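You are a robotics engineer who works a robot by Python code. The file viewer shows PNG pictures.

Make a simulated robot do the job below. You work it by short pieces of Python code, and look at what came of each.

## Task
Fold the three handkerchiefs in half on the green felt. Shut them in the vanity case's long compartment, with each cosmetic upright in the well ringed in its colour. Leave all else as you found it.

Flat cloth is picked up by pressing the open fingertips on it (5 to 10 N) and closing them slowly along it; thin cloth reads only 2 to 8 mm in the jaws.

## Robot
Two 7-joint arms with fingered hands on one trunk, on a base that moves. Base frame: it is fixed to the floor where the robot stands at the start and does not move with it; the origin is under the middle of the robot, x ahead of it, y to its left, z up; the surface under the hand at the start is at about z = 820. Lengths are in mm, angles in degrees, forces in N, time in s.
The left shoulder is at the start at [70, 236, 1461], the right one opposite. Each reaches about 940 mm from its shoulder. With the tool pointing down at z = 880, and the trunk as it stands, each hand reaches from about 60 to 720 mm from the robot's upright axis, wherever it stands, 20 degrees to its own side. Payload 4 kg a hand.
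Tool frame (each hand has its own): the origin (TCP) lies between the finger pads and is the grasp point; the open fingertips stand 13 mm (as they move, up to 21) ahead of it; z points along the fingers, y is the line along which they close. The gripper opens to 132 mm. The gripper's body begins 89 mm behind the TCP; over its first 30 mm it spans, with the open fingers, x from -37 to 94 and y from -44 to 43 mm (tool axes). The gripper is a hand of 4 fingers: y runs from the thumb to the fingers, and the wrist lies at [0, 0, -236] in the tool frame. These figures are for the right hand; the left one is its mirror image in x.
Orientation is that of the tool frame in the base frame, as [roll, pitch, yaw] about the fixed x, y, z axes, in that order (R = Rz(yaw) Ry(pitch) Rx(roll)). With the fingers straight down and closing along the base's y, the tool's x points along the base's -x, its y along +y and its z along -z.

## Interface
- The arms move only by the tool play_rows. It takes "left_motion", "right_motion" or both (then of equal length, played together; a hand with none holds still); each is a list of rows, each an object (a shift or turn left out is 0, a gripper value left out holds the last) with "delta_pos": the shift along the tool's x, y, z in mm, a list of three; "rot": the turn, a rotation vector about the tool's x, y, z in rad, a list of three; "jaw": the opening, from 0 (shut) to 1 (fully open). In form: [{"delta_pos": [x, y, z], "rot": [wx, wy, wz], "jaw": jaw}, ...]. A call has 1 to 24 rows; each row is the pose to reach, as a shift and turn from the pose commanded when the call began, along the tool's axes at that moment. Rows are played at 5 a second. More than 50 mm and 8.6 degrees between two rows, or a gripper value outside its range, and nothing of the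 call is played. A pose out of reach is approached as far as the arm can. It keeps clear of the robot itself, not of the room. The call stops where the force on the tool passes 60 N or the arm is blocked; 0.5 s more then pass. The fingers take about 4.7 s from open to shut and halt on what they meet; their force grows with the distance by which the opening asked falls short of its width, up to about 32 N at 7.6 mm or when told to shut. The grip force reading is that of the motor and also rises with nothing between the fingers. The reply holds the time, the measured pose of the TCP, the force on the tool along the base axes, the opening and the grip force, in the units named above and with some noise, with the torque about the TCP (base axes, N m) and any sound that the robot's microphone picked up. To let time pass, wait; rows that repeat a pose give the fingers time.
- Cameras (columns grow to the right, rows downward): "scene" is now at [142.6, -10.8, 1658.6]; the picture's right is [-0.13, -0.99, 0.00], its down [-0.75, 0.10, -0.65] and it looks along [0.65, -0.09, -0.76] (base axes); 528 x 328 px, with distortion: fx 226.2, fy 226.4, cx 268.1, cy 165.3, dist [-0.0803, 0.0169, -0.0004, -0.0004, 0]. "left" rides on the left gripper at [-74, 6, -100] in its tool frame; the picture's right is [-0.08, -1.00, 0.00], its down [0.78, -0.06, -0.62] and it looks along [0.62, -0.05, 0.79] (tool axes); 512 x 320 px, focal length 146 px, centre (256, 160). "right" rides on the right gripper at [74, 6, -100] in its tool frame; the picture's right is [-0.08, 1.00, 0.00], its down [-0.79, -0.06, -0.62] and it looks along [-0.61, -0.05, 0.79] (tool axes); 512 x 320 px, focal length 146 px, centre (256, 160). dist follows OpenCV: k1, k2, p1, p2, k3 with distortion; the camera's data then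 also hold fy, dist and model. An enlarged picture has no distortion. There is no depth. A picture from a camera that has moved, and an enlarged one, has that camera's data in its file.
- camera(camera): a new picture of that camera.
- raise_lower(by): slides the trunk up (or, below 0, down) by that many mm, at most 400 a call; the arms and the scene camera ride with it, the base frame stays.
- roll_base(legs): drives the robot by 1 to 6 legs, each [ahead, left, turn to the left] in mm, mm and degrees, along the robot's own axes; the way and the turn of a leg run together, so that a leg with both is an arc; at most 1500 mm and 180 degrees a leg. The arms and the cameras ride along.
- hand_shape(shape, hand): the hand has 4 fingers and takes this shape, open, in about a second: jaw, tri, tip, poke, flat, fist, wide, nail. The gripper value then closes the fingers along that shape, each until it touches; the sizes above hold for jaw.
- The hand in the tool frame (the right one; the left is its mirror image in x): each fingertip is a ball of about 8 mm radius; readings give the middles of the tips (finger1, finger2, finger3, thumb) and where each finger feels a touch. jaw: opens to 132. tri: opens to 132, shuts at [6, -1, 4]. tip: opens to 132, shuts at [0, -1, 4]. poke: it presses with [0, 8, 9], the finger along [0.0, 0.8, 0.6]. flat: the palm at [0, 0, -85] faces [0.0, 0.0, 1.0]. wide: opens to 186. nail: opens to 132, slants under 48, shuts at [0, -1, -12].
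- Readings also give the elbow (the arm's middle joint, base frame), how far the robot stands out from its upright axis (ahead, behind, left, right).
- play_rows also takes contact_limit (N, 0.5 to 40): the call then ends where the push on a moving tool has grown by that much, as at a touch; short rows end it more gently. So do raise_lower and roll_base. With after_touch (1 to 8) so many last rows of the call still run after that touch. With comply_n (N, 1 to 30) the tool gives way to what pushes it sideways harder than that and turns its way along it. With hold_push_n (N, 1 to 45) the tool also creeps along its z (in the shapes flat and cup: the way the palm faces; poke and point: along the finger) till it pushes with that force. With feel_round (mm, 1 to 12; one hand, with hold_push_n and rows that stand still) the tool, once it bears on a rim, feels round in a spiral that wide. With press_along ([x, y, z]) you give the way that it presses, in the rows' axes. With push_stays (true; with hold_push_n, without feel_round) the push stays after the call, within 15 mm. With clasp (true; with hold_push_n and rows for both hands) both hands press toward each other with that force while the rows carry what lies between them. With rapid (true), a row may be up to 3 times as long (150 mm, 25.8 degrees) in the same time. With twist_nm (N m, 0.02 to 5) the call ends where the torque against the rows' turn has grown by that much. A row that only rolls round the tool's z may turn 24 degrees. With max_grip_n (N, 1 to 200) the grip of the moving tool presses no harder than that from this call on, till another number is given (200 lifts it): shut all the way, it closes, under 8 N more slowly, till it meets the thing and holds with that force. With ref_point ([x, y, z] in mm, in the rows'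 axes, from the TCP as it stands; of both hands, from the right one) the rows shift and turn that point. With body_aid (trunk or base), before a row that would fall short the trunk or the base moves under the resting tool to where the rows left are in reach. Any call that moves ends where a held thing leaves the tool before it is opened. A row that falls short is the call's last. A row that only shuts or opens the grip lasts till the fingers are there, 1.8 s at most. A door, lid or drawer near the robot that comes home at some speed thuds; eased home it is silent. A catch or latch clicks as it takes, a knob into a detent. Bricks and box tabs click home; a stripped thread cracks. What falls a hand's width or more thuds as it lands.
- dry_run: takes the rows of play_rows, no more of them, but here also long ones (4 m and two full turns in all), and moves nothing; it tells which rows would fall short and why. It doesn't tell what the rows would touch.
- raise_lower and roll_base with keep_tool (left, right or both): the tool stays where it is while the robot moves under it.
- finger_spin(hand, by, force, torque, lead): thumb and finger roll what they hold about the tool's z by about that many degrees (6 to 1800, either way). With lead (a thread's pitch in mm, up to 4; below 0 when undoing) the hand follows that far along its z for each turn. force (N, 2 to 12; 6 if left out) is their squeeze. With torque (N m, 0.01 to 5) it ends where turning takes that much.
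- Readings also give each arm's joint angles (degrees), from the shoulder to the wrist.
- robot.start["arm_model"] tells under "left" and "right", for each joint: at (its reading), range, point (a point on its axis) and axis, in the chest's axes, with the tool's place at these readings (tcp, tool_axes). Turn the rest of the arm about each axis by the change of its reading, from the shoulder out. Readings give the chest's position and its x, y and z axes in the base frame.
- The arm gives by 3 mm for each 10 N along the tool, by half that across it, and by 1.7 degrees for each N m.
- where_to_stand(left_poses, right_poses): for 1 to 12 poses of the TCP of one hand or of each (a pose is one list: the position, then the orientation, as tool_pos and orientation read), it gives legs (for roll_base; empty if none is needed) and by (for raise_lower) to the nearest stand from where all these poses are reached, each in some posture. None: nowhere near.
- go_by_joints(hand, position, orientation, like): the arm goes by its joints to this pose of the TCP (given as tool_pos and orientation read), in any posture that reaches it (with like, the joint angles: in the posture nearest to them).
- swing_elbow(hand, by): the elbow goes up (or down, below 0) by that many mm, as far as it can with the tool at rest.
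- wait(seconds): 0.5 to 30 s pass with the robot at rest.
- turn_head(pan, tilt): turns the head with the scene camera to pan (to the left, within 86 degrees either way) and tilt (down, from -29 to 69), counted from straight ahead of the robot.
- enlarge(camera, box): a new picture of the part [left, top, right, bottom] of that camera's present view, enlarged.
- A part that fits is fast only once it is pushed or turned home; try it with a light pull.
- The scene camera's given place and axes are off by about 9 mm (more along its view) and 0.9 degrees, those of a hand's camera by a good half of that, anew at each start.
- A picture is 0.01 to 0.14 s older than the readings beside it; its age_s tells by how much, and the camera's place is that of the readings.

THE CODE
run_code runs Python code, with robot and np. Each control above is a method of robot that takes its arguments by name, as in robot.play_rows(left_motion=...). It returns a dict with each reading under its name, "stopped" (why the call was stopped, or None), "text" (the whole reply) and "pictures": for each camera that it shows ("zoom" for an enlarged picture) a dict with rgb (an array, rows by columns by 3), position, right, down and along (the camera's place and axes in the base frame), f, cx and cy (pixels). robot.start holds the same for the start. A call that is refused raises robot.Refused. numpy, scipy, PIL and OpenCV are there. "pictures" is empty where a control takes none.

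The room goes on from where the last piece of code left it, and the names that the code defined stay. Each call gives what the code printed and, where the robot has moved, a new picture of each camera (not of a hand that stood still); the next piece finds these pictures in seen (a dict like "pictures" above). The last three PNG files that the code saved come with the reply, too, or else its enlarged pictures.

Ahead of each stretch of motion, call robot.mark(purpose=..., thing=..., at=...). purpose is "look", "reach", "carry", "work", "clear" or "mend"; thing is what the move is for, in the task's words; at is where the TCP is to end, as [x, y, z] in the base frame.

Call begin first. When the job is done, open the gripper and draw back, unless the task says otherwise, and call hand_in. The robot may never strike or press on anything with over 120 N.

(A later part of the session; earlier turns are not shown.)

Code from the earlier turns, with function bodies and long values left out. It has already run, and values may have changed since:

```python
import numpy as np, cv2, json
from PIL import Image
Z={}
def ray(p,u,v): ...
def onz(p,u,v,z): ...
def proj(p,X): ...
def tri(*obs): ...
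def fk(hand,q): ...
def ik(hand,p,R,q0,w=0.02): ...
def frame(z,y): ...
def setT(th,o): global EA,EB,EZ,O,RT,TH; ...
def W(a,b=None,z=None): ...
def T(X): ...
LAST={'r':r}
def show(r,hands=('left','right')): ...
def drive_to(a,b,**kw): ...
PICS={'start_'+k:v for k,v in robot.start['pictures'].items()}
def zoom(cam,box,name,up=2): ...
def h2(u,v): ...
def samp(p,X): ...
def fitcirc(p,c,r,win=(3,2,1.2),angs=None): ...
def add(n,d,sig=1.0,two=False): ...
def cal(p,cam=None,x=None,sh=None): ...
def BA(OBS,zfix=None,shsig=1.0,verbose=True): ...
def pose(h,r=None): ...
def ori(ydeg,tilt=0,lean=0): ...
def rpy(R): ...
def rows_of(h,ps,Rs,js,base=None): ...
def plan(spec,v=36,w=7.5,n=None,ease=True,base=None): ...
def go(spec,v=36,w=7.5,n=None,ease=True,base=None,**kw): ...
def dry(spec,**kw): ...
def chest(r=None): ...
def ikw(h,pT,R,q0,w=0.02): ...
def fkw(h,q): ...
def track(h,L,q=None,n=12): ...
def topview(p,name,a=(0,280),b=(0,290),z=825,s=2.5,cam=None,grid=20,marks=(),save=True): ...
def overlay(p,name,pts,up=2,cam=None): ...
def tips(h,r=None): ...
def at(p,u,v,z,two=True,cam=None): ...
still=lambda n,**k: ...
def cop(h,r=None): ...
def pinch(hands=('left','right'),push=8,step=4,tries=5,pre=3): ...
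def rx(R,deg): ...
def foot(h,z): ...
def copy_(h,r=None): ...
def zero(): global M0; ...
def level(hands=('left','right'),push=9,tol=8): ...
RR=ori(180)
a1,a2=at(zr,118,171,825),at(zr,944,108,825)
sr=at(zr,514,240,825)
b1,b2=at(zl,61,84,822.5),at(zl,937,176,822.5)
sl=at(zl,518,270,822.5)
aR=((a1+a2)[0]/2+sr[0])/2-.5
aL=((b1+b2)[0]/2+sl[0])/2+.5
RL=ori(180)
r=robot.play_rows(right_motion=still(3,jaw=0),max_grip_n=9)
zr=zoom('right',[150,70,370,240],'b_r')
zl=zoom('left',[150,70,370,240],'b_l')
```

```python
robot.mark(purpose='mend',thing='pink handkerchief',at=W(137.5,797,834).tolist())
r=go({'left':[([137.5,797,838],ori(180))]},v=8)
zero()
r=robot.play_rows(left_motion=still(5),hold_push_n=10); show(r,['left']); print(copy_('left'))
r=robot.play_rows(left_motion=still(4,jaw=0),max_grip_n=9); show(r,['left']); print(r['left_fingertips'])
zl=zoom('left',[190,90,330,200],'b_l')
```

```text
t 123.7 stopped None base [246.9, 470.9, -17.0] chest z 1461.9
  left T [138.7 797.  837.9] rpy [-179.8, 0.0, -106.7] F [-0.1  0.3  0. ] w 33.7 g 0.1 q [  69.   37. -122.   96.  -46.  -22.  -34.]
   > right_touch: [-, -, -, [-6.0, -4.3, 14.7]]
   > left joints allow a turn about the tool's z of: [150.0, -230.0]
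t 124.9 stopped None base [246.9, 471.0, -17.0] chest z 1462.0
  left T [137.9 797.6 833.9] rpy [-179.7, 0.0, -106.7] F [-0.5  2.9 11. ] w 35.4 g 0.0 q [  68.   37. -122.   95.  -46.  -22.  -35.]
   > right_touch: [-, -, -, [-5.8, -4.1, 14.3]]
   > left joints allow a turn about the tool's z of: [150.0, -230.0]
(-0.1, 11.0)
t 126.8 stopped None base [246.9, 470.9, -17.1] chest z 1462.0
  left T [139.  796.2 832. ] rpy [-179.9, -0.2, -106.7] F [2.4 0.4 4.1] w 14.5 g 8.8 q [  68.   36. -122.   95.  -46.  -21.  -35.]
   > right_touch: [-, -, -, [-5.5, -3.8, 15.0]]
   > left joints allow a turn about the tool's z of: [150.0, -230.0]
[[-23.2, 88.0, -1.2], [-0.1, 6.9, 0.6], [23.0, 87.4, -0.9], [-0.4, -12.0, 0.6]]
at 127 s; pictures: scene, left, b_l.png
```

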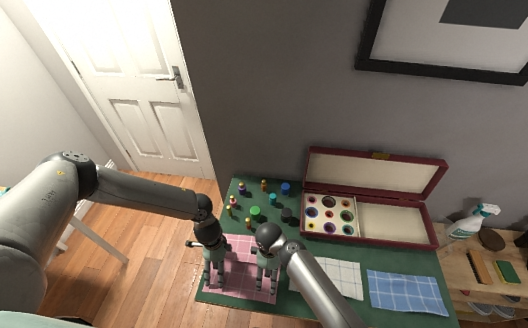

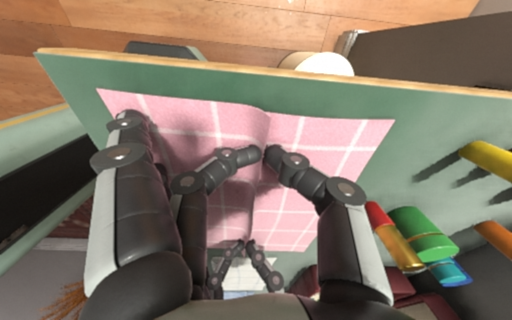

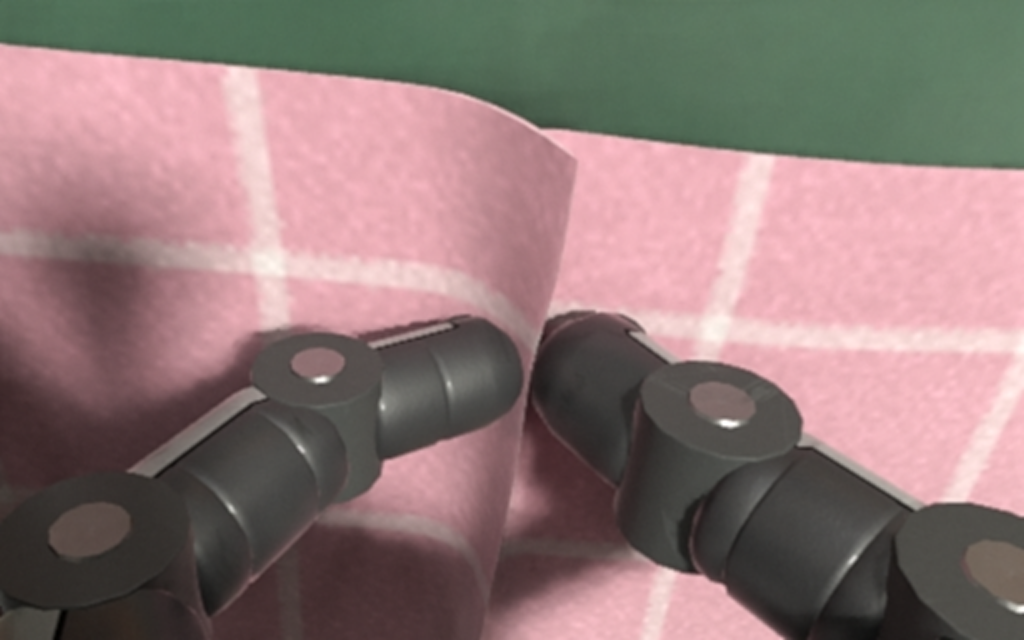

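```python
robot.mark(purpose='work',thing='pink handkerchief',at=W(230,627,959).tolist())
spec={'left':[([139,796.5,856],ori(180)),([172,796.5,925],ori(180,4)),([218,796.5,955],ori(180,8))],'right':[([145,627.5,862],RR),([182,627.5,929],ori(180,4)),([230,627.5,959],ori(180,8))]}
r=go(spec,v=14); print(r['left_fingertips'],r['right_fingertips'])
zr=zoom('right',[150,50,370,260],'b_r'); zl=zoom('left',[150,50,370,260],'b_l')
```

```text
t 130.4 stopped None base [246.9, 470.9, -17.0] chest z 1462.5
  left T [217.7 797.2 953.5] rpy [-172.1, 0.0, -107.2] F [ 0.   0.3 -0.1] w 7.0 g 9.5 q [  82.   42. -116.  105.  -56.  -21.  -30.]
  right T [229.4 626.9 957.1] rpy [-171.9, 0.1, -107.2] F [-0.1 -0.2  0.4] w 0.0 g 9.4 q [  14.   -8.  -32.   88.  -25.  -98. -122.]
   > left joints allow a turn about the tool's z of: [150.0, -210.0]
   > right joints allow a turn about the tool's z of: [360.0, 0.0]
[[-23.5, 87.2, -0.6], [0.5, 6.4, 3.2], [23.7, 86.0, -0.3], [0.2, -9.5, 2.0]] [[23.0, 83.6, 1.9], [-0.5, 13.7, 5.8], [-22.9, 77.9, 3.1], [0.6, -2.8, 4.3]]
at 131 s; pictures: scene, right, left, b_r.png, b_l.png
```

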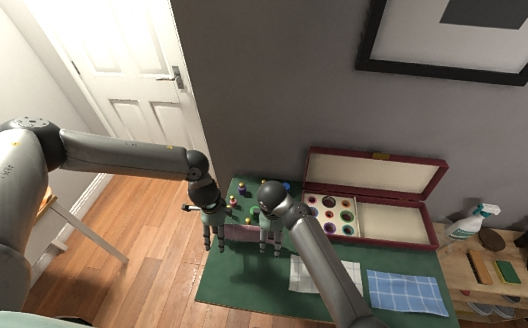

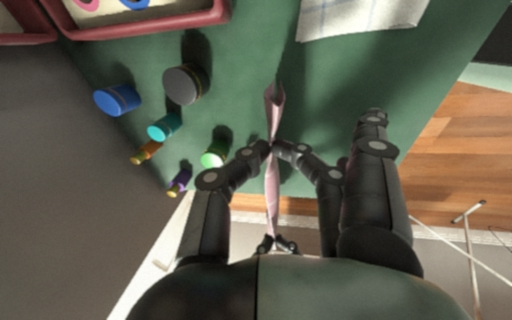

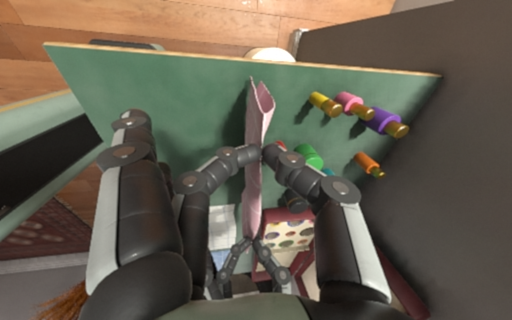

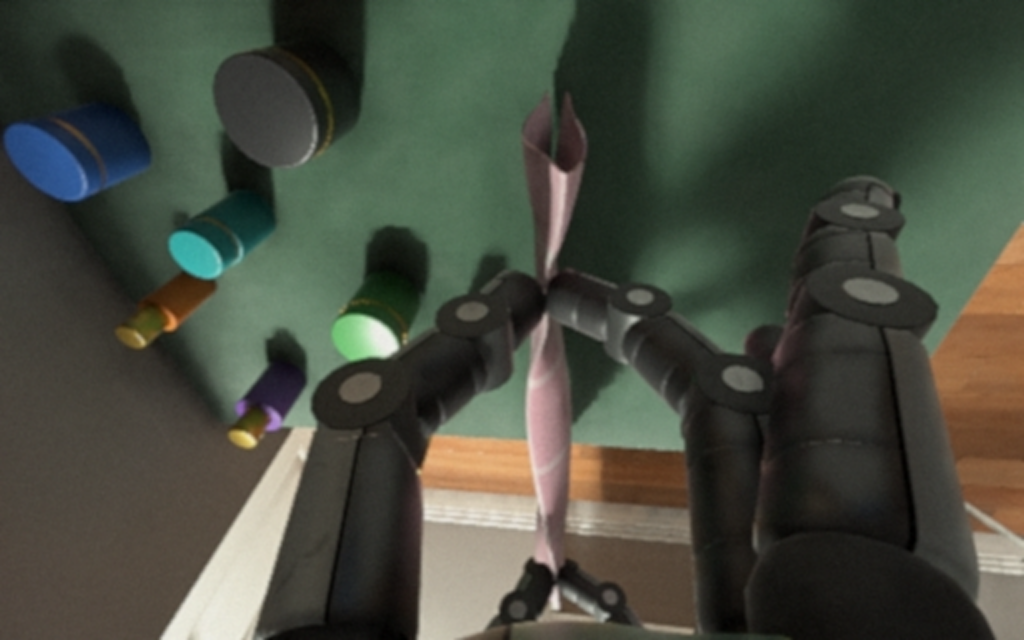

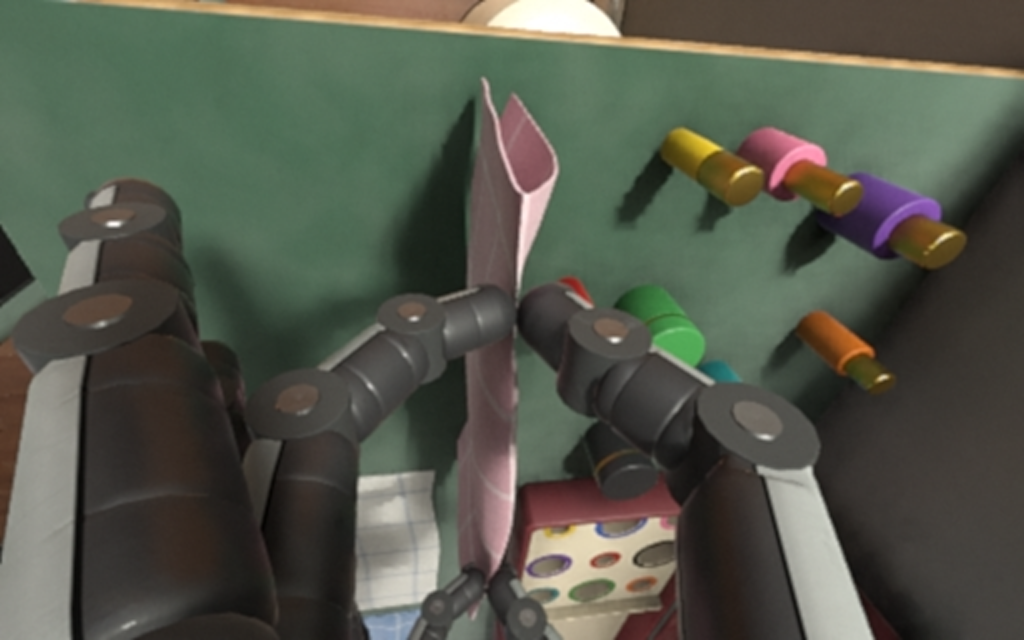

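```python
robot.mark(purpose='work',thing='pink handkerchief',at=W(90,627,846).tolist())
pa=[(200,942,6),(140,892,3),(90,846,0)]
r=go({'left':[([a-12,796.5,z-4],ori(180,t)) for a,z,t in pa],'right':[([a,627,z],ori(180,t)) for a,z,t in pa]},v=16)
robot.mark(purpose='clear',thing='pink handkerchief',at=W(62,627,905).tolist())
r=go({'left':[([60,796.5,842],ori(180),30),([53,796.5,860],ori(180),32),([53,796.5,901],ori(180),32)],'right':[([68,627,846],RR,30),([62,627,864],RR,32),([62,627,905],RR,32)]},v=12)
zr=zoom('right',[90,50,330,250],'b_r'); zl=zoom('left',[190,60,430,260],'b_l')
a=topview(zr,'tr',a=(30,230),b=(560,860),s=2,save=False); b=topview(zl,'tl',a=(30,230),b=(560,860),s=2,z=822,save=False)
Image.fromarray(np.hstack([b,a])).save('t.png')
```

```text
t 134.1 stopped None base [246.9, 470.9, -17.0] chest z 1461.5
  left T [ 77.3 796.4 841. ] rpy [-179.9, -0.1, -107.2] F [ 0.   0.2 -0.1] w 7.0 g 9.4 q [  66.   40. -123.  106.  -46.  -29.  -32.]
  right T [ 90.6 626.9 846.3] rpy [-179.7, -0.2, -107.2] F [0.2 0.1 0.4] w 0.0 g 8.7 q [   2.   -1.  -41.   88.  -24.  -90. -114.]
   > left joints allow a turn about the tool's z of: [150.0, -220.0]
   > right joints allow a turn about the tool's z of: [160.0, -180.0]
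t 136.7 stopped None base [246.9, 470.9, -17.0] chest z 1461.4
  left T [ 53.2 796.4 901. ] rpy [-179.9, -0.1, -107.2] F [ 0.1  0.3 -0.3] w 31.0 g 0.1 q [  71.   45. -122.  118.  -54.  -32.  -24.]
  right T [ 61.7 626.7 904.2] rpy [179.6, 0.0, -106.9] F [-0.2 -0.3  0.2] w 30.4 g 0.0 q [  -4.   -3.  -39.  101.  -27. -100. -115.]
   > left joints allow a turn about the tool's z of: [150.0, -200.0]
   > right joints allow a turn about the tool's z of: [350.0, -60.0]
at 137 s; pictures: scene, right, left, b_r.png, b_l.png, t.png
```

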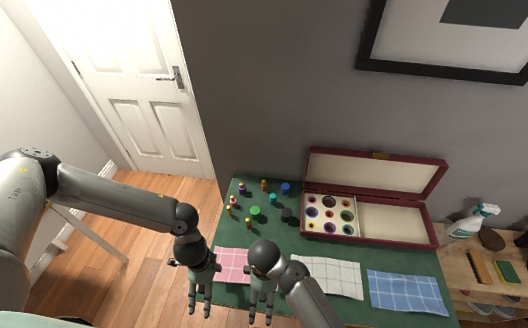

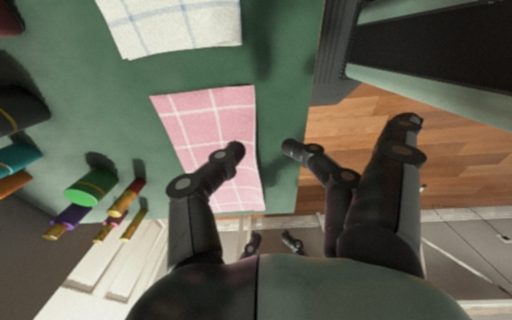

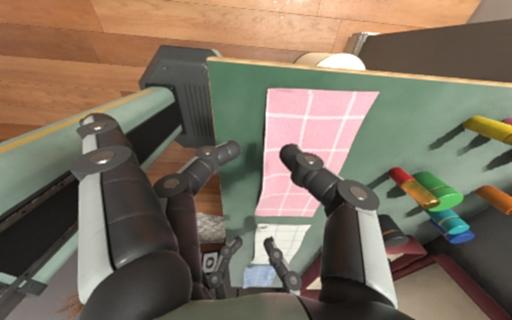

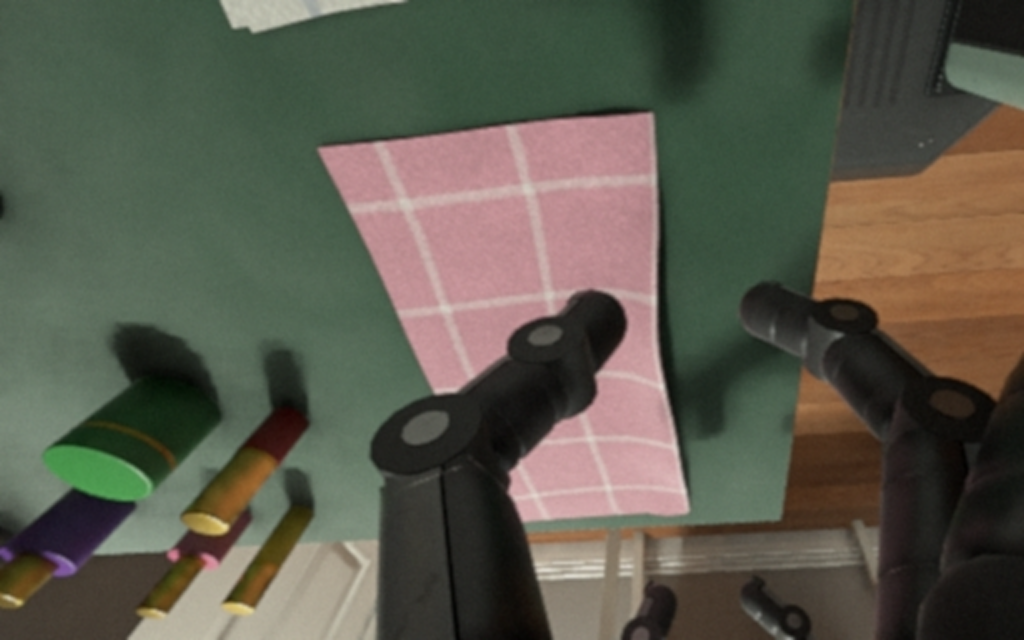

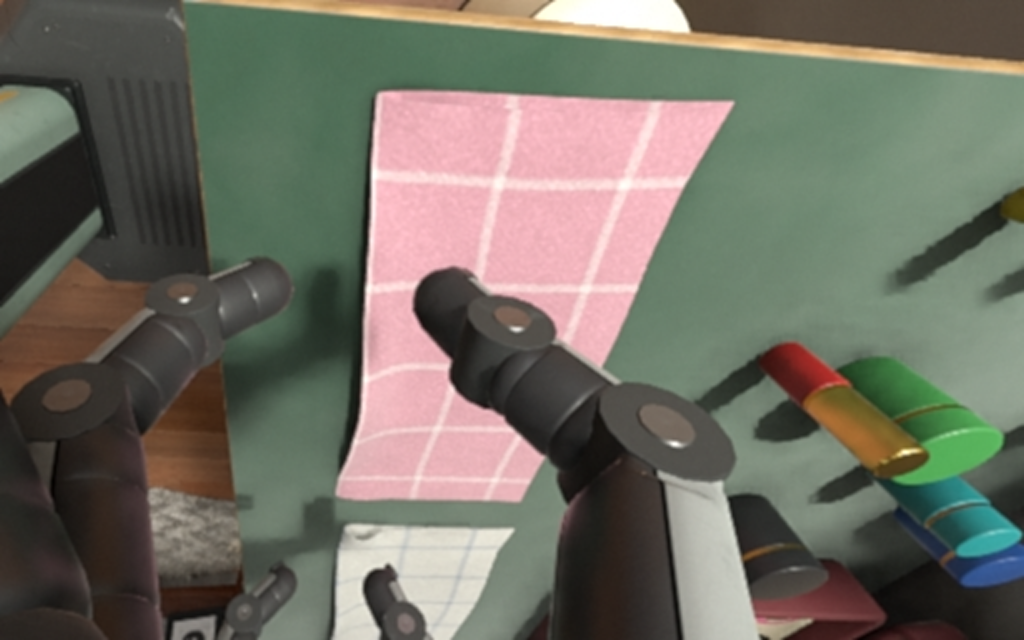

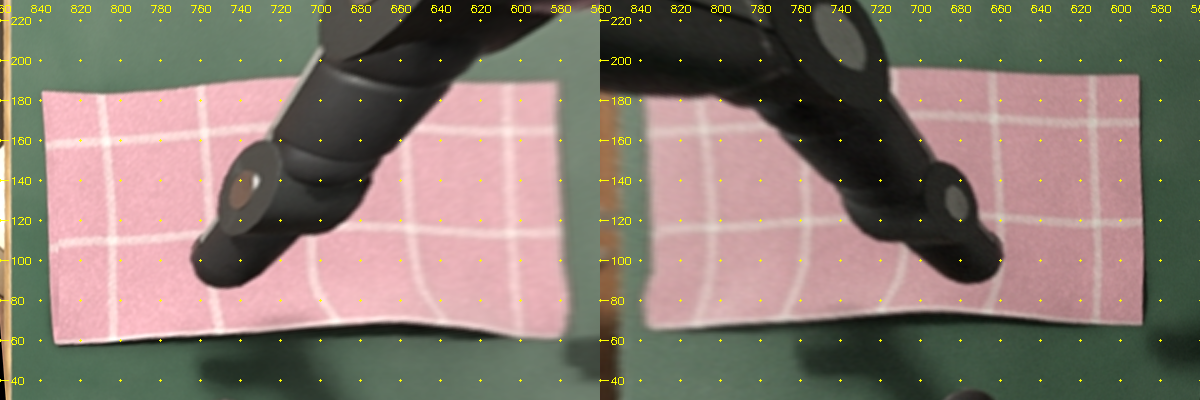

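```python
zoom('scene',[295,138,455,255],'B_case')
zoom('scene',[280,245,455,320],'B_cl')
p=dict(PICS['A_right'],cam='right'); Z['A_right']=p; Image.fromarray(cv2.resize(p['rgb'],None,fx=2,fy=2,interpolation=cv2.INTER_CUBIC)).save('A_right.png')
```

```text
at 137 s; pictures: B_case.png, B_cl.png, A_right.png
```

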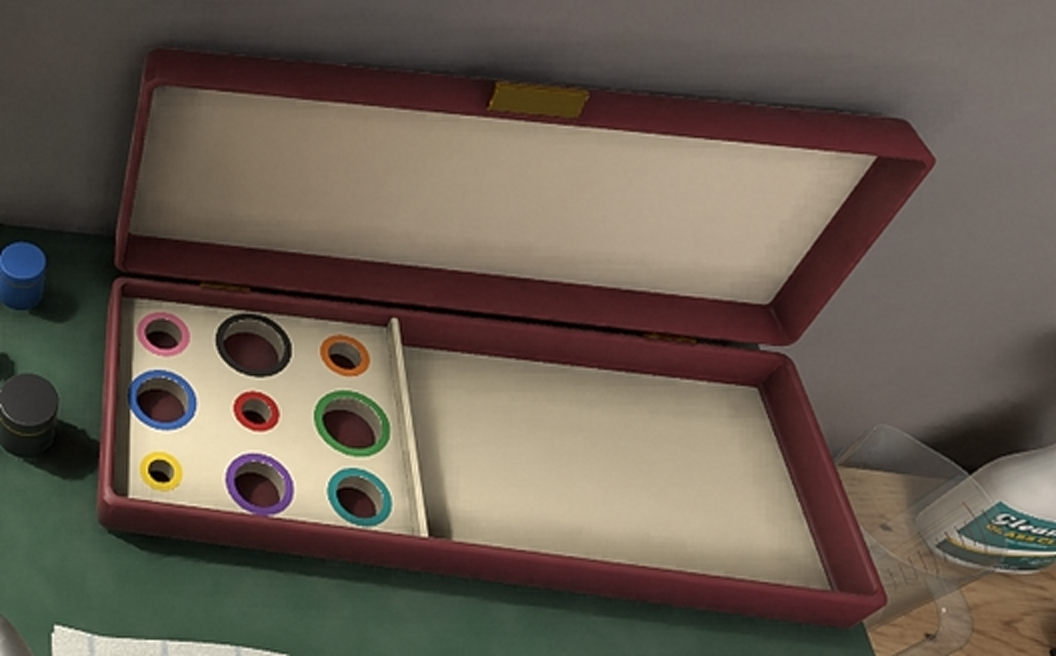

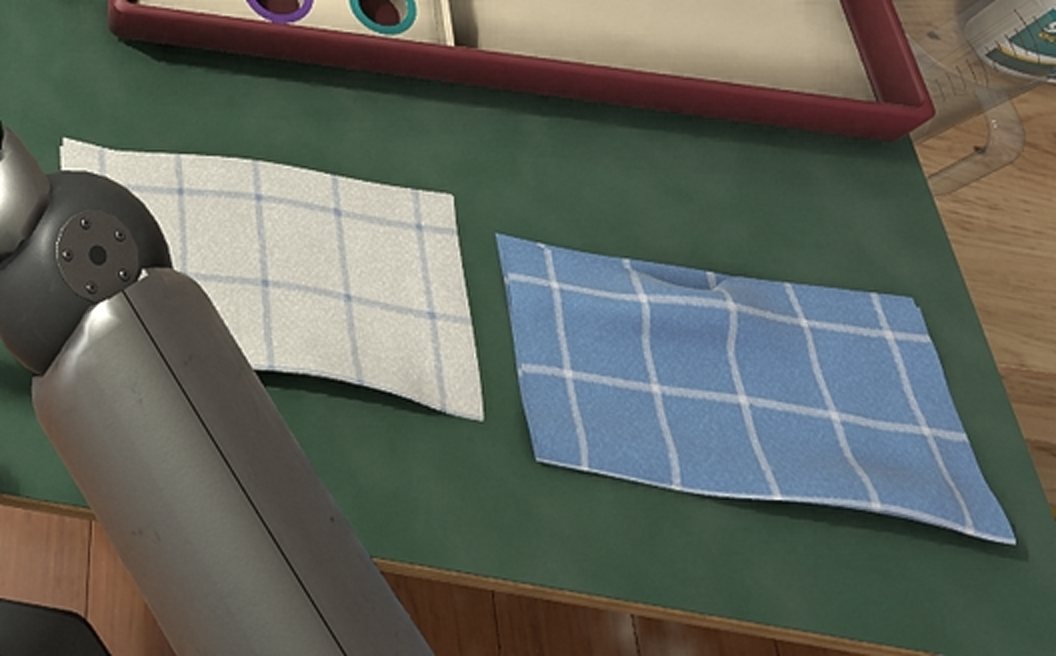

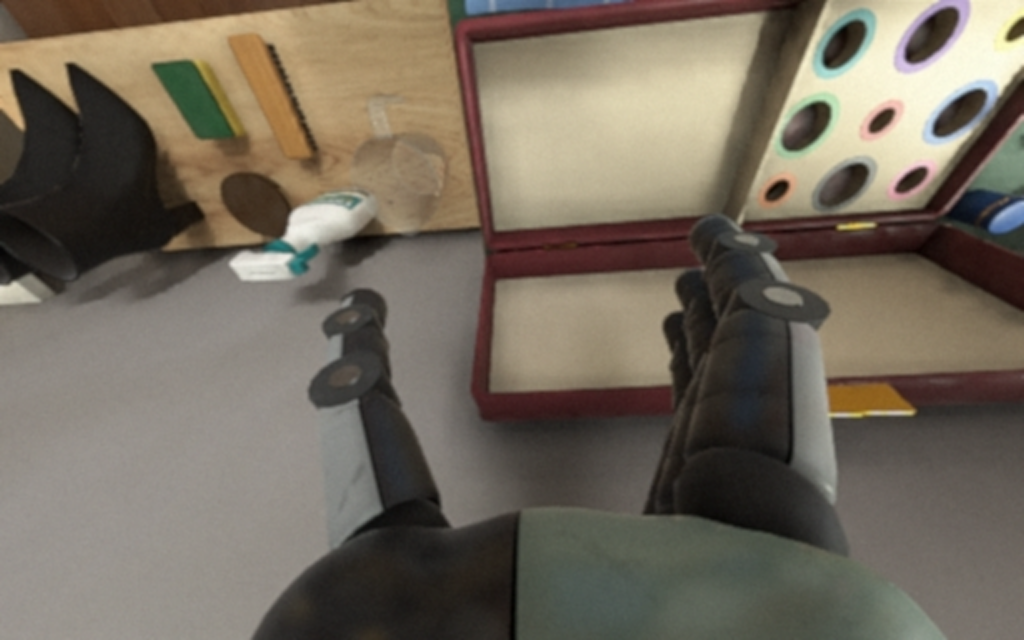

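```python
def T3(*obs):
    X,e=tri(*[(cal(Z[n]),*(h2(u,v) if two else (u,v))) for n,u,v,two in obs]); return T(X).round(1),e
print('floor BR',T3(('B_case',759,386,1),('A_right',494,231,1),('s3',413,204,0),('a_cloth',937,100,1)))
print('rim FR outer',T3(('B_case',884,600,1),('A_right',456,22,1),('a_cloth',977,246,1)))
print('rim FL outer',T3(('B_case',97,497,1),('a_cloth',459,175,1),('al_wells',147,585,1)))
print('divider back top',T3(('B_case',393,318,1),('s3',237,169,0),('a_cloth',688,54,1),('al_wells',847,116,1)))
print('divider front top',T3(('B_case',421,535,1),('a_cloth',677,200,1),('al_wells',620,623,1)))
print('panel TR',T3(('B_case',876,157,1),('A_right',489,392,1)))
print('panel BR',T3(('B_case',768,304,1),('A_right',495,279,1)))
print('panel TL',T3(('B_case',153,86,1),('s3',99,43,0)))
print('lid TR front',T3(('B_case',935,160,1),('A_right',481,420,1)))
print('clasp L near',T3(('B_case',489,110,1),('A_right',915,413,1),('s3',237,54,0)))
print('clasp L far',T3(('B_case',497,82,1),('A_right',889,384,1),('s3',236,39,0)))
print('floor FR',at(Z['A_right'],473,42,829),'clasp R',at(Z['B_case'],582,117,1075))
```

```text
floor BR (array([460.9,  21.9, 832.1]), [0.5, 1.2, 1.1, 1.3])
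rim FR outer (array([275.5,  14.8, 867.8]), [2.5, 1.0, 1.6])
rim FL outer (array([281.2, 529.3, 857.9]), [2.2, 1.3, 1.2])
divider back top (array([464.5, 306.4, 860.4]), [1.8, 1.8, 1.4, 1.4])
divider front top (array([282.5, 305.9, 862.5]), [3.6, 3.4, 1.4])
panel TR (array([ 528.7,   19.8, 1030. ]), [2.7, 2.7])
panel BR (array([510.3,  19.1, 870.6]), [1.8, 1.8])
panel TL (array([ 530.3,  519.6, 1027.6]), [2.2, 2.2])
lid TR front (array([ 482.5,   26.3, 1083. ]), [7.4, 7.4])
clasp L near (array([ 492.9,  297.3, 1076.8]), [6.7, 12.7, 8.1])
clasp L far (array([ 503.1,  297.6, 1077.5]), [6.4, 12.3, 6.0])
floor FR [283.154  22.317 829.   ] clasp R [ 489.11   242.518 1075.   ]
at 137 s; pictures: none, as the robot has not moved
```

```python
robot.mark(purpose='reach',thing='pink handkerchief',at=W(79,636,868).tolist())
spec={'left':[([58,805,900],ori(200),85),([69,792,868],ori(270),34)],'right':[([66,620,903],ori(160),85),([79,634,872],ori(90),34)]}
r=robot.hand_shape(shape='jaw',hand='right'); r=robot.hand_shape(shape='jaw',hand='left'); LAST['r']=r
m=plan(spec,n=19); t=robot.dry_run(**m)['text']; print(t.split('\n')[0])
if t.startswith('every row'):
    r=go(spec,n=19); print(r['left_fingertips'],r['right_fingertips'])
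    zr=zoom('right',[130,60,400,230],'b_r'); zl=zoom('left',[112,60,382,230],'b_l')
    overlay(zr,'b_r',foot('right',826)); overlay(zl,'b_l',foot('left',822))
```

```text
every row is in reach
t 142.9 stopped None base [246.9, 470.9, -17.0] chest z 1461.0
  left T [ 68.8 791.7 868.2] rpy [180.0, 0.3, -16.9] F [ 0.1  0.1 -0.3] w 35.2 g 0.0 q [  59.   45. -109.  110.  -57.  -33.   58.]
  right T [ 79.1 634.8 872.5] rpy [180.0, 0.3, 163.2] F [-0.1  0.2  0.2] w 33.9 g 0.1 q [  1.   0. -50.  94.   9. -94. -49.]
   > left joints allow a turn about the tool's z of: [240.0, -120.0]
   > right joints allow a turn about the tool's z of: [280.0, -180.0]
[[-23.3, 23.9, 4.5], [0.0, 24.1, 5.2], [22.8, 25.0, 4.8], [0.2, -27.1, 2.8]] [[22.2, 22.9, 5.6], [0.6, 24.5, 4.7], [-23.0, 23.9, 4.4], [0.1, -27.1, 2.6]]
at 143 s; pictures: scene, right, left, b_r.png, b_l.png
```

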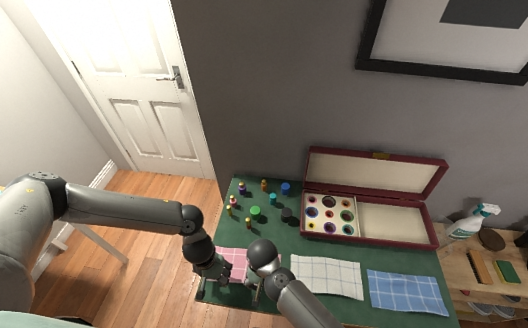

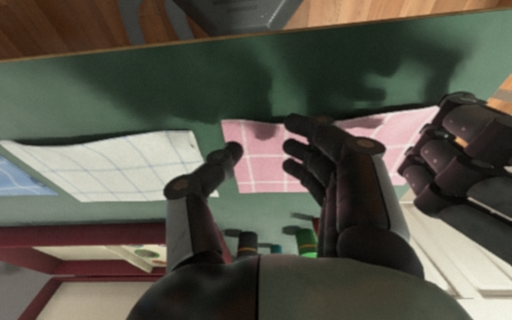

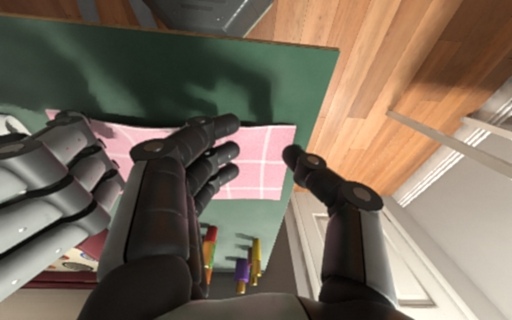

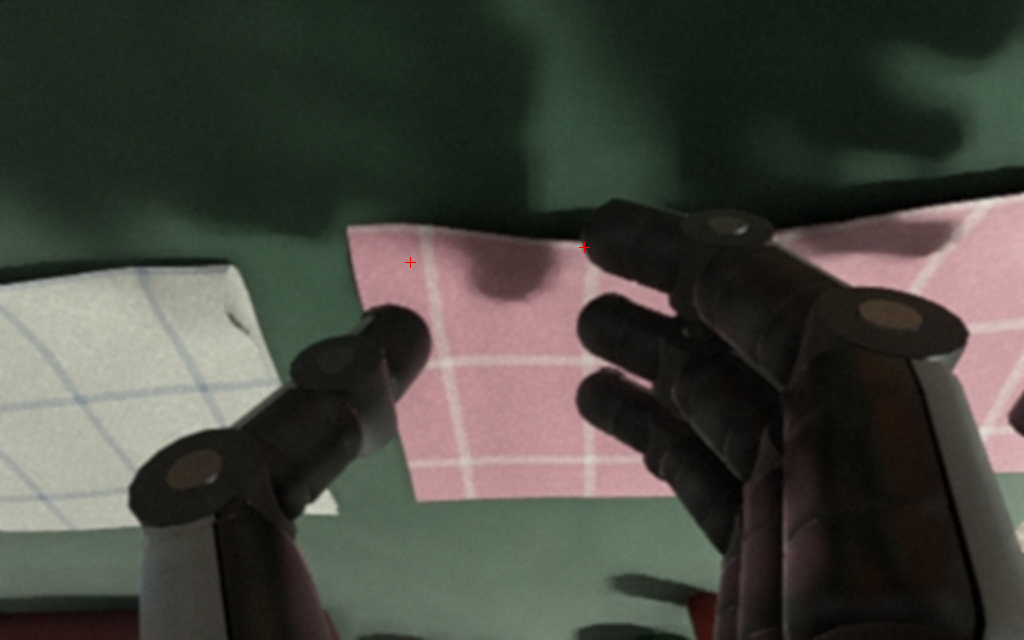

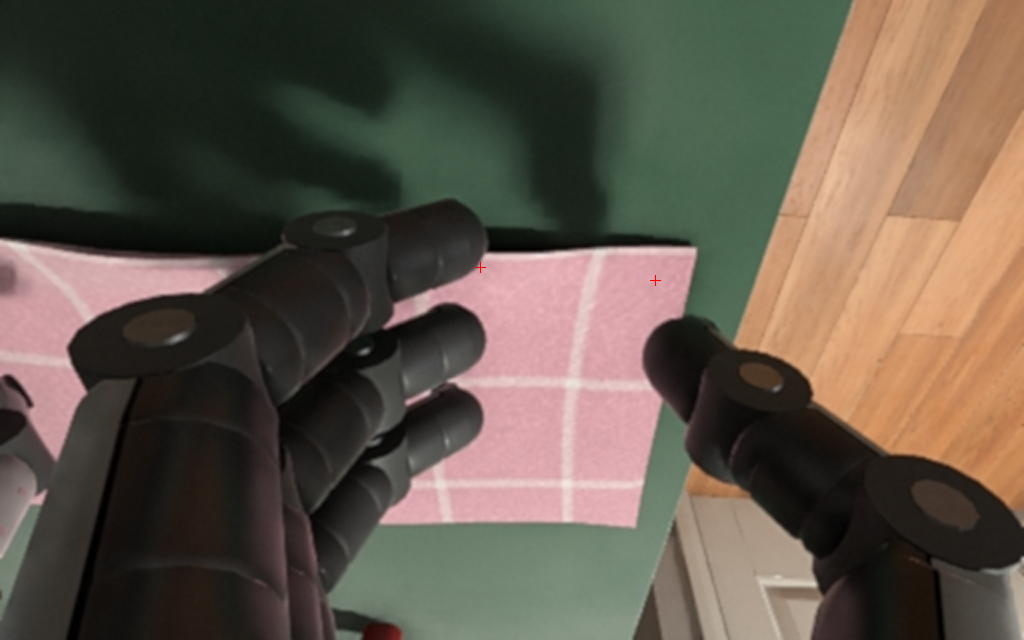

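```python
RL=ori(270); RR=ori(90)
r=go({'left':[([70,792,839],RL)],'right':[([80,634.5,843.5],RR)]},v=14)
zero()
r=robot.play_rows(left_motion=still(5),right_motion=still(5),hold_push_n=9); show(r)
print(copy_('left'),copy_('right'))
robot.mark(purpose='reach',thing='pink handkerchief',at=W(80,634.5,839).tolist())
r=robot.play_rows(left_motion=still(4,jaw=0),right_motion=still(4,jaw=0),max_grip_n=9); show(r)
print(r['left_fingertips'],r['right_fingertips'])
zr=zoom('right',[160,80,360,210],'b_r'); zl=zoom('left',[152,80,352,210],'b_l')
```

```text
t 144.8 stopped None base [246.9, 470.9, -17.0] chest z 1461.5
  left T [ 71.2 792.8 839.1] rpy [-179.9, -0.1, -16.9] F [ 0.2  0.1 -0.1] w 33.4 g 0.1 q [  58.   44. -111.  105.  -51.  -33.   54.]
  right T [ 80.  634.  843.3] rpy [179.9, -0.1, 162.9] F [0.2 0.5 0.5] w 34.1 g 0.0 q [  0.  -1. -48.  89.   9. -90. -50.]
   > left joints allow a turn about the tool's z of: [240.0, -130.0]
   > right joints allow a turn about the tool's z of: [100.0, -280.0]
t 146.3 stopped None base [246.9, 470.9, -17.1] chest z 1461.4
  left T [ 70.7 791.7 834.1] rpy [179.9, -0.3, -17.0] F [-0.1 -0.1  8.9] w 35.6 g 0.1 q [  57.   43. -111.  104.  -50.  -33.   53.]
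  right T [ 79.9 635.1 840.3] rpy [179.9, 0.0, 162.9] F [-1.3 -0.8  9.9] w 35.2 g 0.0 q [  0.  -1. -49.  88.   9. -89. -50.]
   > left joints allow a turn about the tool's z of: [240.0, -130.0]
   > right joints allow a turn about the tool's z of: [90.0, -270.0]
(23.5, 9.0) (1.9, 9.4)
t 149.8 stopped None base [246.9, 470.9, -17.1] chest z 1461.4
  left T [ 70.9 791.1 833.2] rpy [179.8, -0.2, -17.0] F [ 0.3 -1.7  4.6] w 4.8 g 8.7 q [  57.   43. -111.  104.  -50.  -33.   53.]
  right T [ 80.3 635.2 838.8] rpy [179.7, 0.0, 162.9] F [ 0.4 -0.1  6.3] w 8.4 g 9.1 q [  0.  -1. -48.  88.   9. -88. -50.]
   > left joints allow a turn about the tool's z of: [240.0, -130.0]
   > right joints allow a turn about the tool's z of: [90.0, -270.0]
[[-23.3, -1.8, 3.1], [0.1, 16.5, 3.3], [23.3, 10.8, 4.2], [0.0, -4.0, -0.4]] [[23.0, -4.2, 2.9], [-0.3, 13.1, 4.8], [-23.9, -2.9, 3.4], [0.1, -13.0, 0.0]]
at 150 s; pictures: scene, right, left, b_r.png, b_l.png
```

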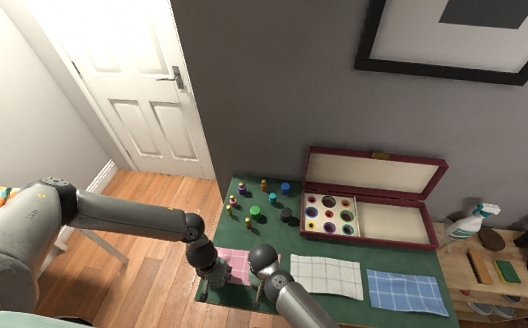

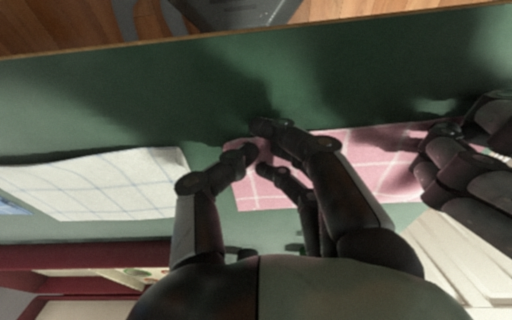

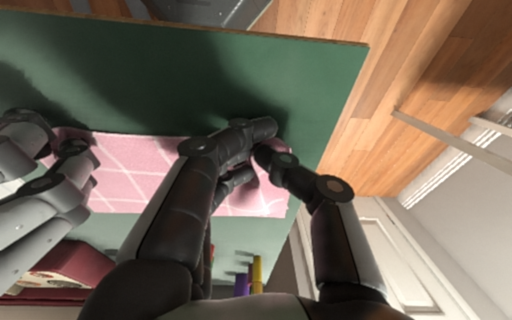

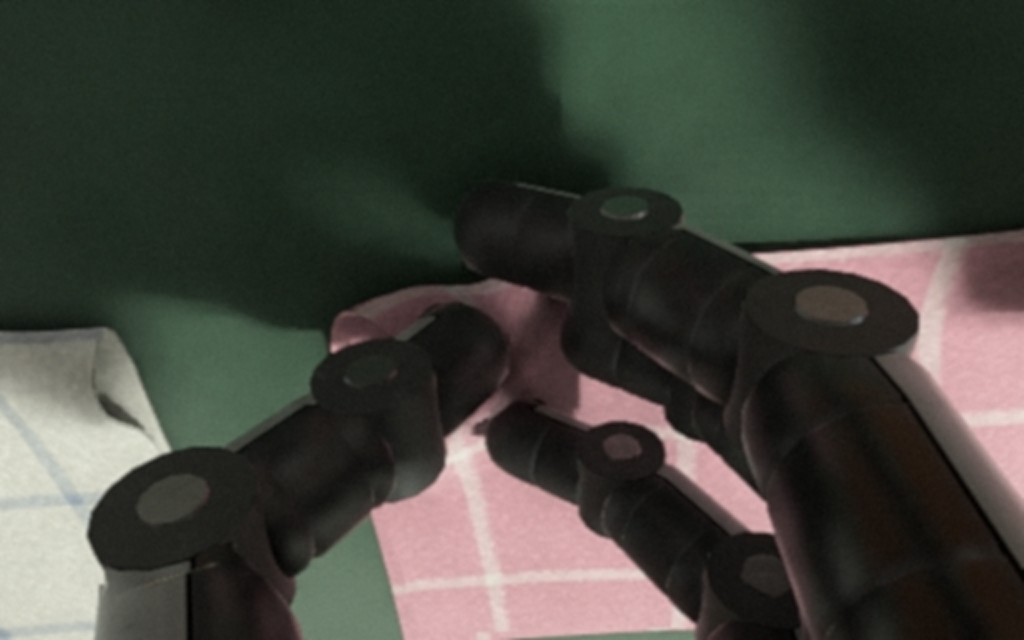

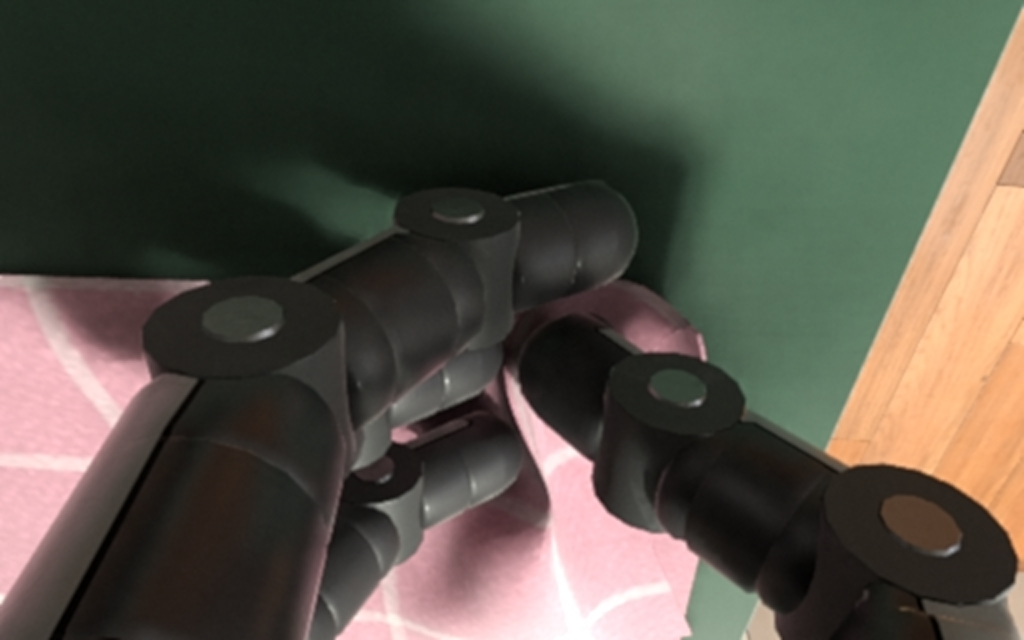

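```python
rows=[{'jaw':0,'delta_pos':[0,0,-1]},{'jaw':0,'delta_pos':[0,0,-1.8]}]+still(4,jaw=0,delta_pos=[0,0,-2])
r=robot.play_rows(right_motion=rows,max_grip_n=12); show(r)
print(r['left_fingertips'],r['right_fingertips'])
zr=zoom('right',[190,95,330,185],'b_r')
```

```text
t 151.2 stopped None base [246.9, 470.9, -17.1] chest z 1461.3
  left T [ 71.  791.1 833.2] rpy [179.8, -0.2, -17.0] F [ 0.2 -1.5  4.8] w 4.8 g 8.6 q [  57.   43. -111.  104.  -50.  -33.   53.]
  right T [ 80.6 634.5 839.2] rpy [179.8, 0.0, 162.9] F [ 0.7 -0.1  4.2] w 3.5 g 11.8 q [  0.  -1. -48.  88.   9. -89. -50.]
   > right joints allow a turn about the tool's z of: [100.0, -270.0]
[[-23.3, -1.8, 3.1], [0.1, 16.5, 3.3], [23.3, 10.8, 4.2], [0.0, -4.0, -0.4]] [[23.5, -7.4, 1.7], [0.4, 9.1, 4.4], [-22.9, -5.2, 3.6], [0.0, -10.1, 0.1]]
at 151 s; pictures: scene, right, b_r.png
```

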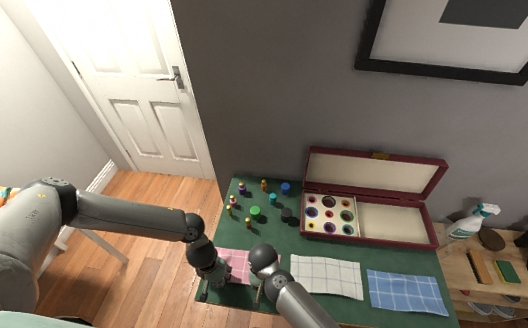

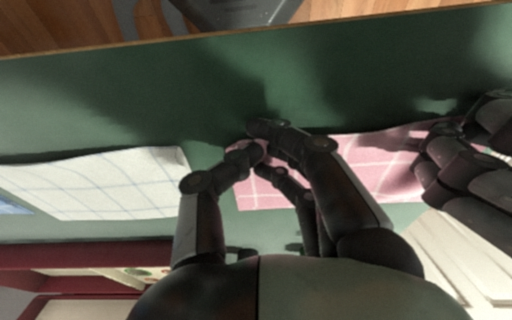

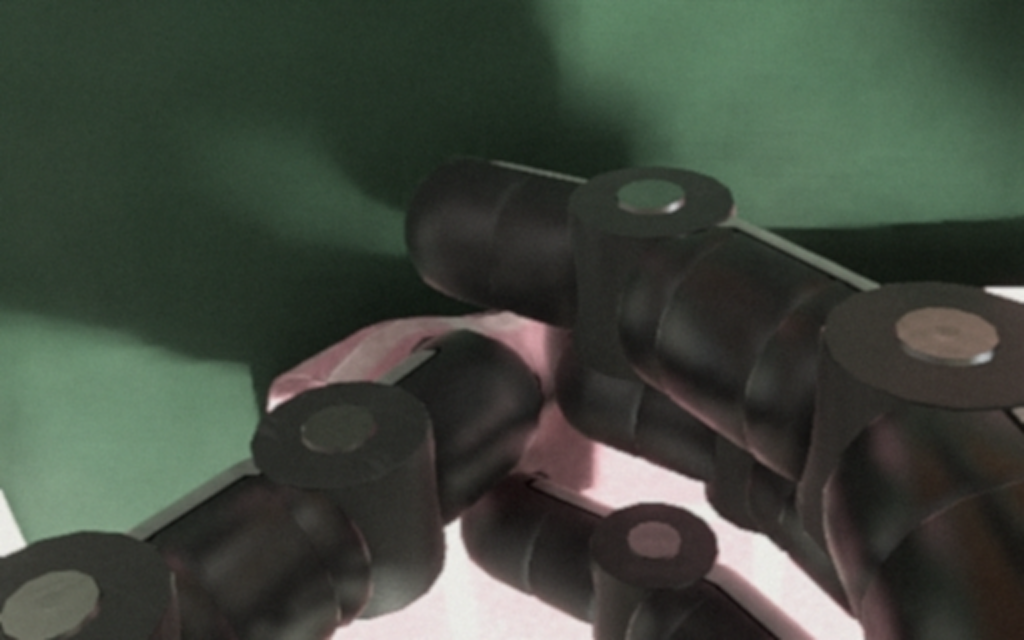

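```python
robot.mark(purpose='carry',thing='pink handkerchief',at=W(92,635,876).tolist())
r=go({'left':[([83,791,871],RL)],'right':[([92,635,876],RR)]},v=8)
print(r['left_fingertips'],r['right_fingertips'])
zr=zoom('right',[160,80,400,230],'b_r'); zl=zoom('left',[112,80,352,230],'b_l')
```

```text
t 153.1 stopped None base [246.9, 470.9, -17.1] chest z 1461.4
  left T [ 82.8 792.6 869.7] rpy [-179.6, 0.0, -17.0] F [-0.1 -0.   0. ] w 0.9 g 9.3 q [  60.   45. -109.  109.  -57.  -32.   58.]
  right T [ 91.6 634.8 875.3] rpy [179.9, -0.1, 162.9] F [-0.1  0.5  0. ] w 2.2 g 12.3 q [  2.  -1. -48.  93.   8. -94. -50.]
   > left joints allow a turn about the tool's z of: [240.0, -120.0]
   > right joints allow a turn about the tool's z of: [280.0, -150.0]
[[-22.8, -4.9, 3.8], [0.1, 15.4, 4.3], [23.8, 9.1, 3.9], [-0.1, -3.4, 0.3]] [[23.5, -7.4, 1.7], [0.4, 9.1, 4.4], [-23.4, -5.8, 2.3], [-0.4, -7.6, 0.1]]
at 153 s; pictures: scene, right, left, b_r.png, b_l.png
```

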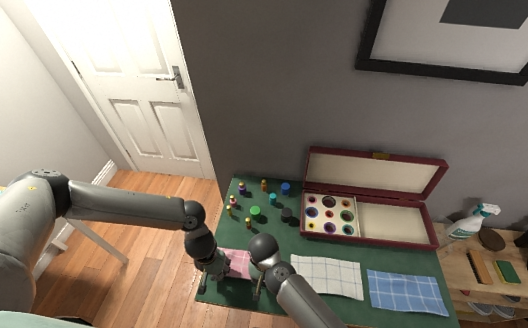

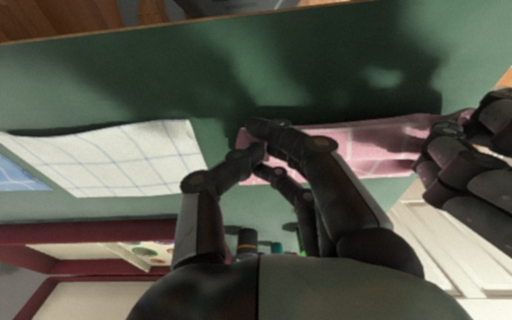

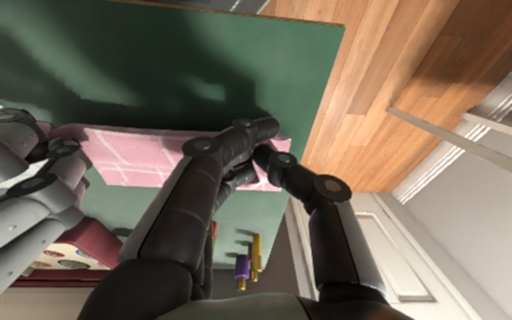

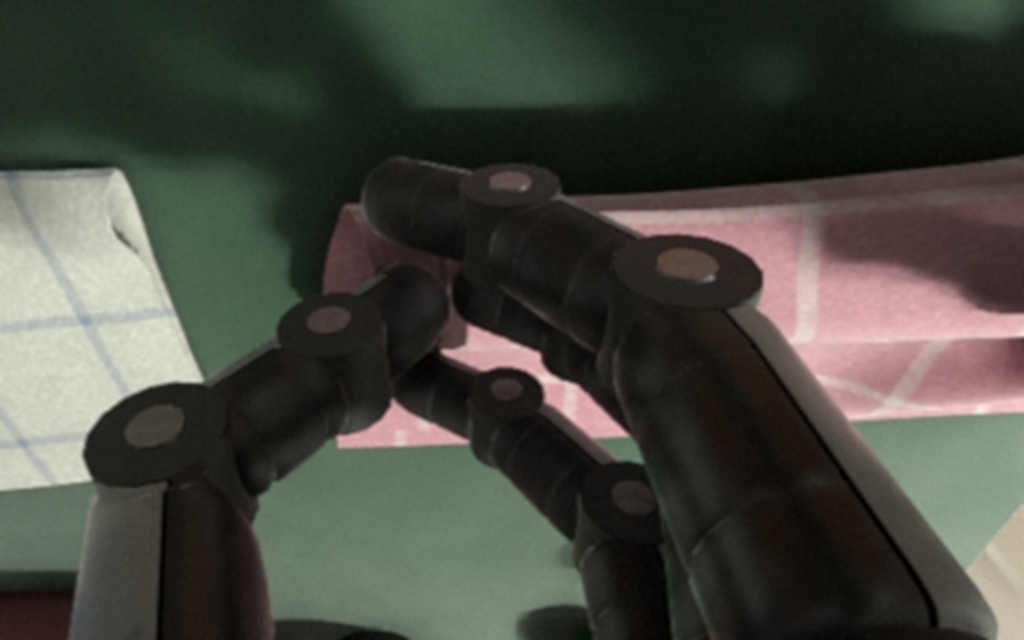

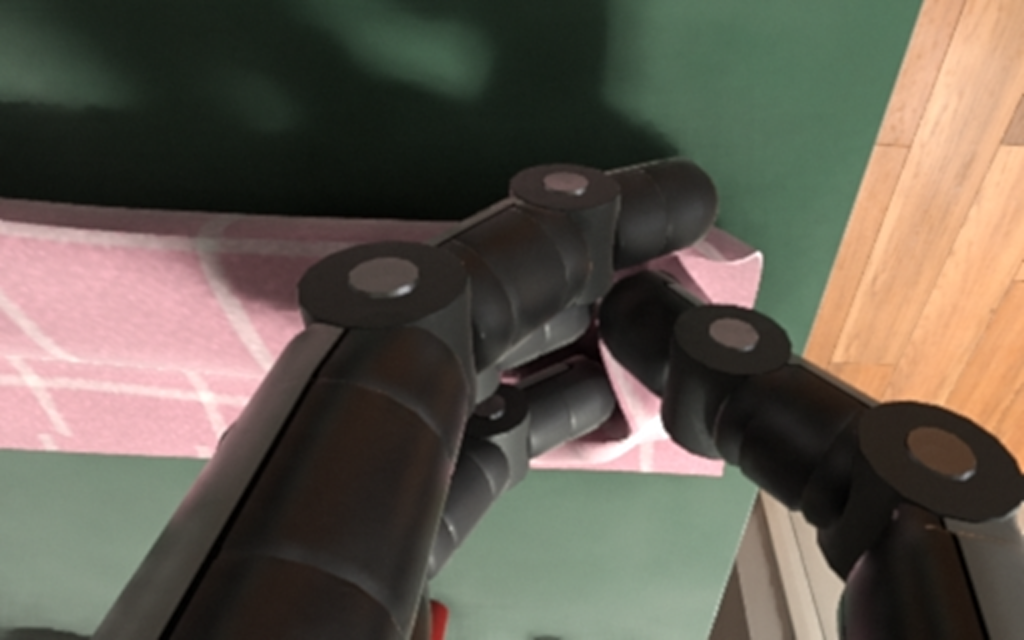

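```python
robot.mark(purpose='carry',thing='pink handkerchief',at=W(190,83,1015).tolist())
spec={'left':[([140,792,940],ori(270,8)),([183,792,1012],ori(270,20))],'right':[([148,635,944],ori(90,8)),([190,635,1016],ori(90,20))]}
r=go(spec,v=20)
zr=zoom('right',[160,60,460,260],'b_r'); zl=zoom('left',[52,60,352,260],'b_l')
if not r['stopped']:
    r=drive_to(-259,268)
```

```text
t 155.9 stopped None base [246.9, 470.9, -17.0] chest z 1461.4
  left T [ 183.1  791.9 1011.5] rpy [-179.9, -20.0, -17.3] F [-0.6  0.  -0.2] w 0.0 g 9.5 q [  74.   51. -102.  125.  -67.  -42.   67.]
  right T [ 189.4  635.  1015.8] rpy [-179.8, 19.8, 162.9] F [ 0.3 -0.2  0.8] w 2.0 g 11.9 q [  18.    6.  -58.  107.    8. -101.  -39.]
   > left joints allow a turn about the tool's z of: [250.0, -110.0]
   > right joints allow a turn about the tool's z of: [250.0, -170.0]
leg [  -0.2 -309.3   -0.1]
t 159.3 stopped None base [155.0, 177.7, -17.3] chest z 1461.6
  left T [ 184.4  475.7 1011.7] rpy [-179.8, -19.9, -17.6] F [-0.  -0.3 -0.3] w 0.0 g 9.1 q [  74.   51. -102.  125.  -67.  -42.   67.]
  right T [ 190.5  318.6 1015.5] rpy [-179.9, 19.8, 162.6] F [ 0.6 -0.3  0.7] w 2.0 g 11.8 q [  18.    6.  -58.  107.    8. -101.  -39.]
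base T [-261.  270.    0.]
at 159 s; pictures: scene, right, left, b_r.png, b_l.png
```

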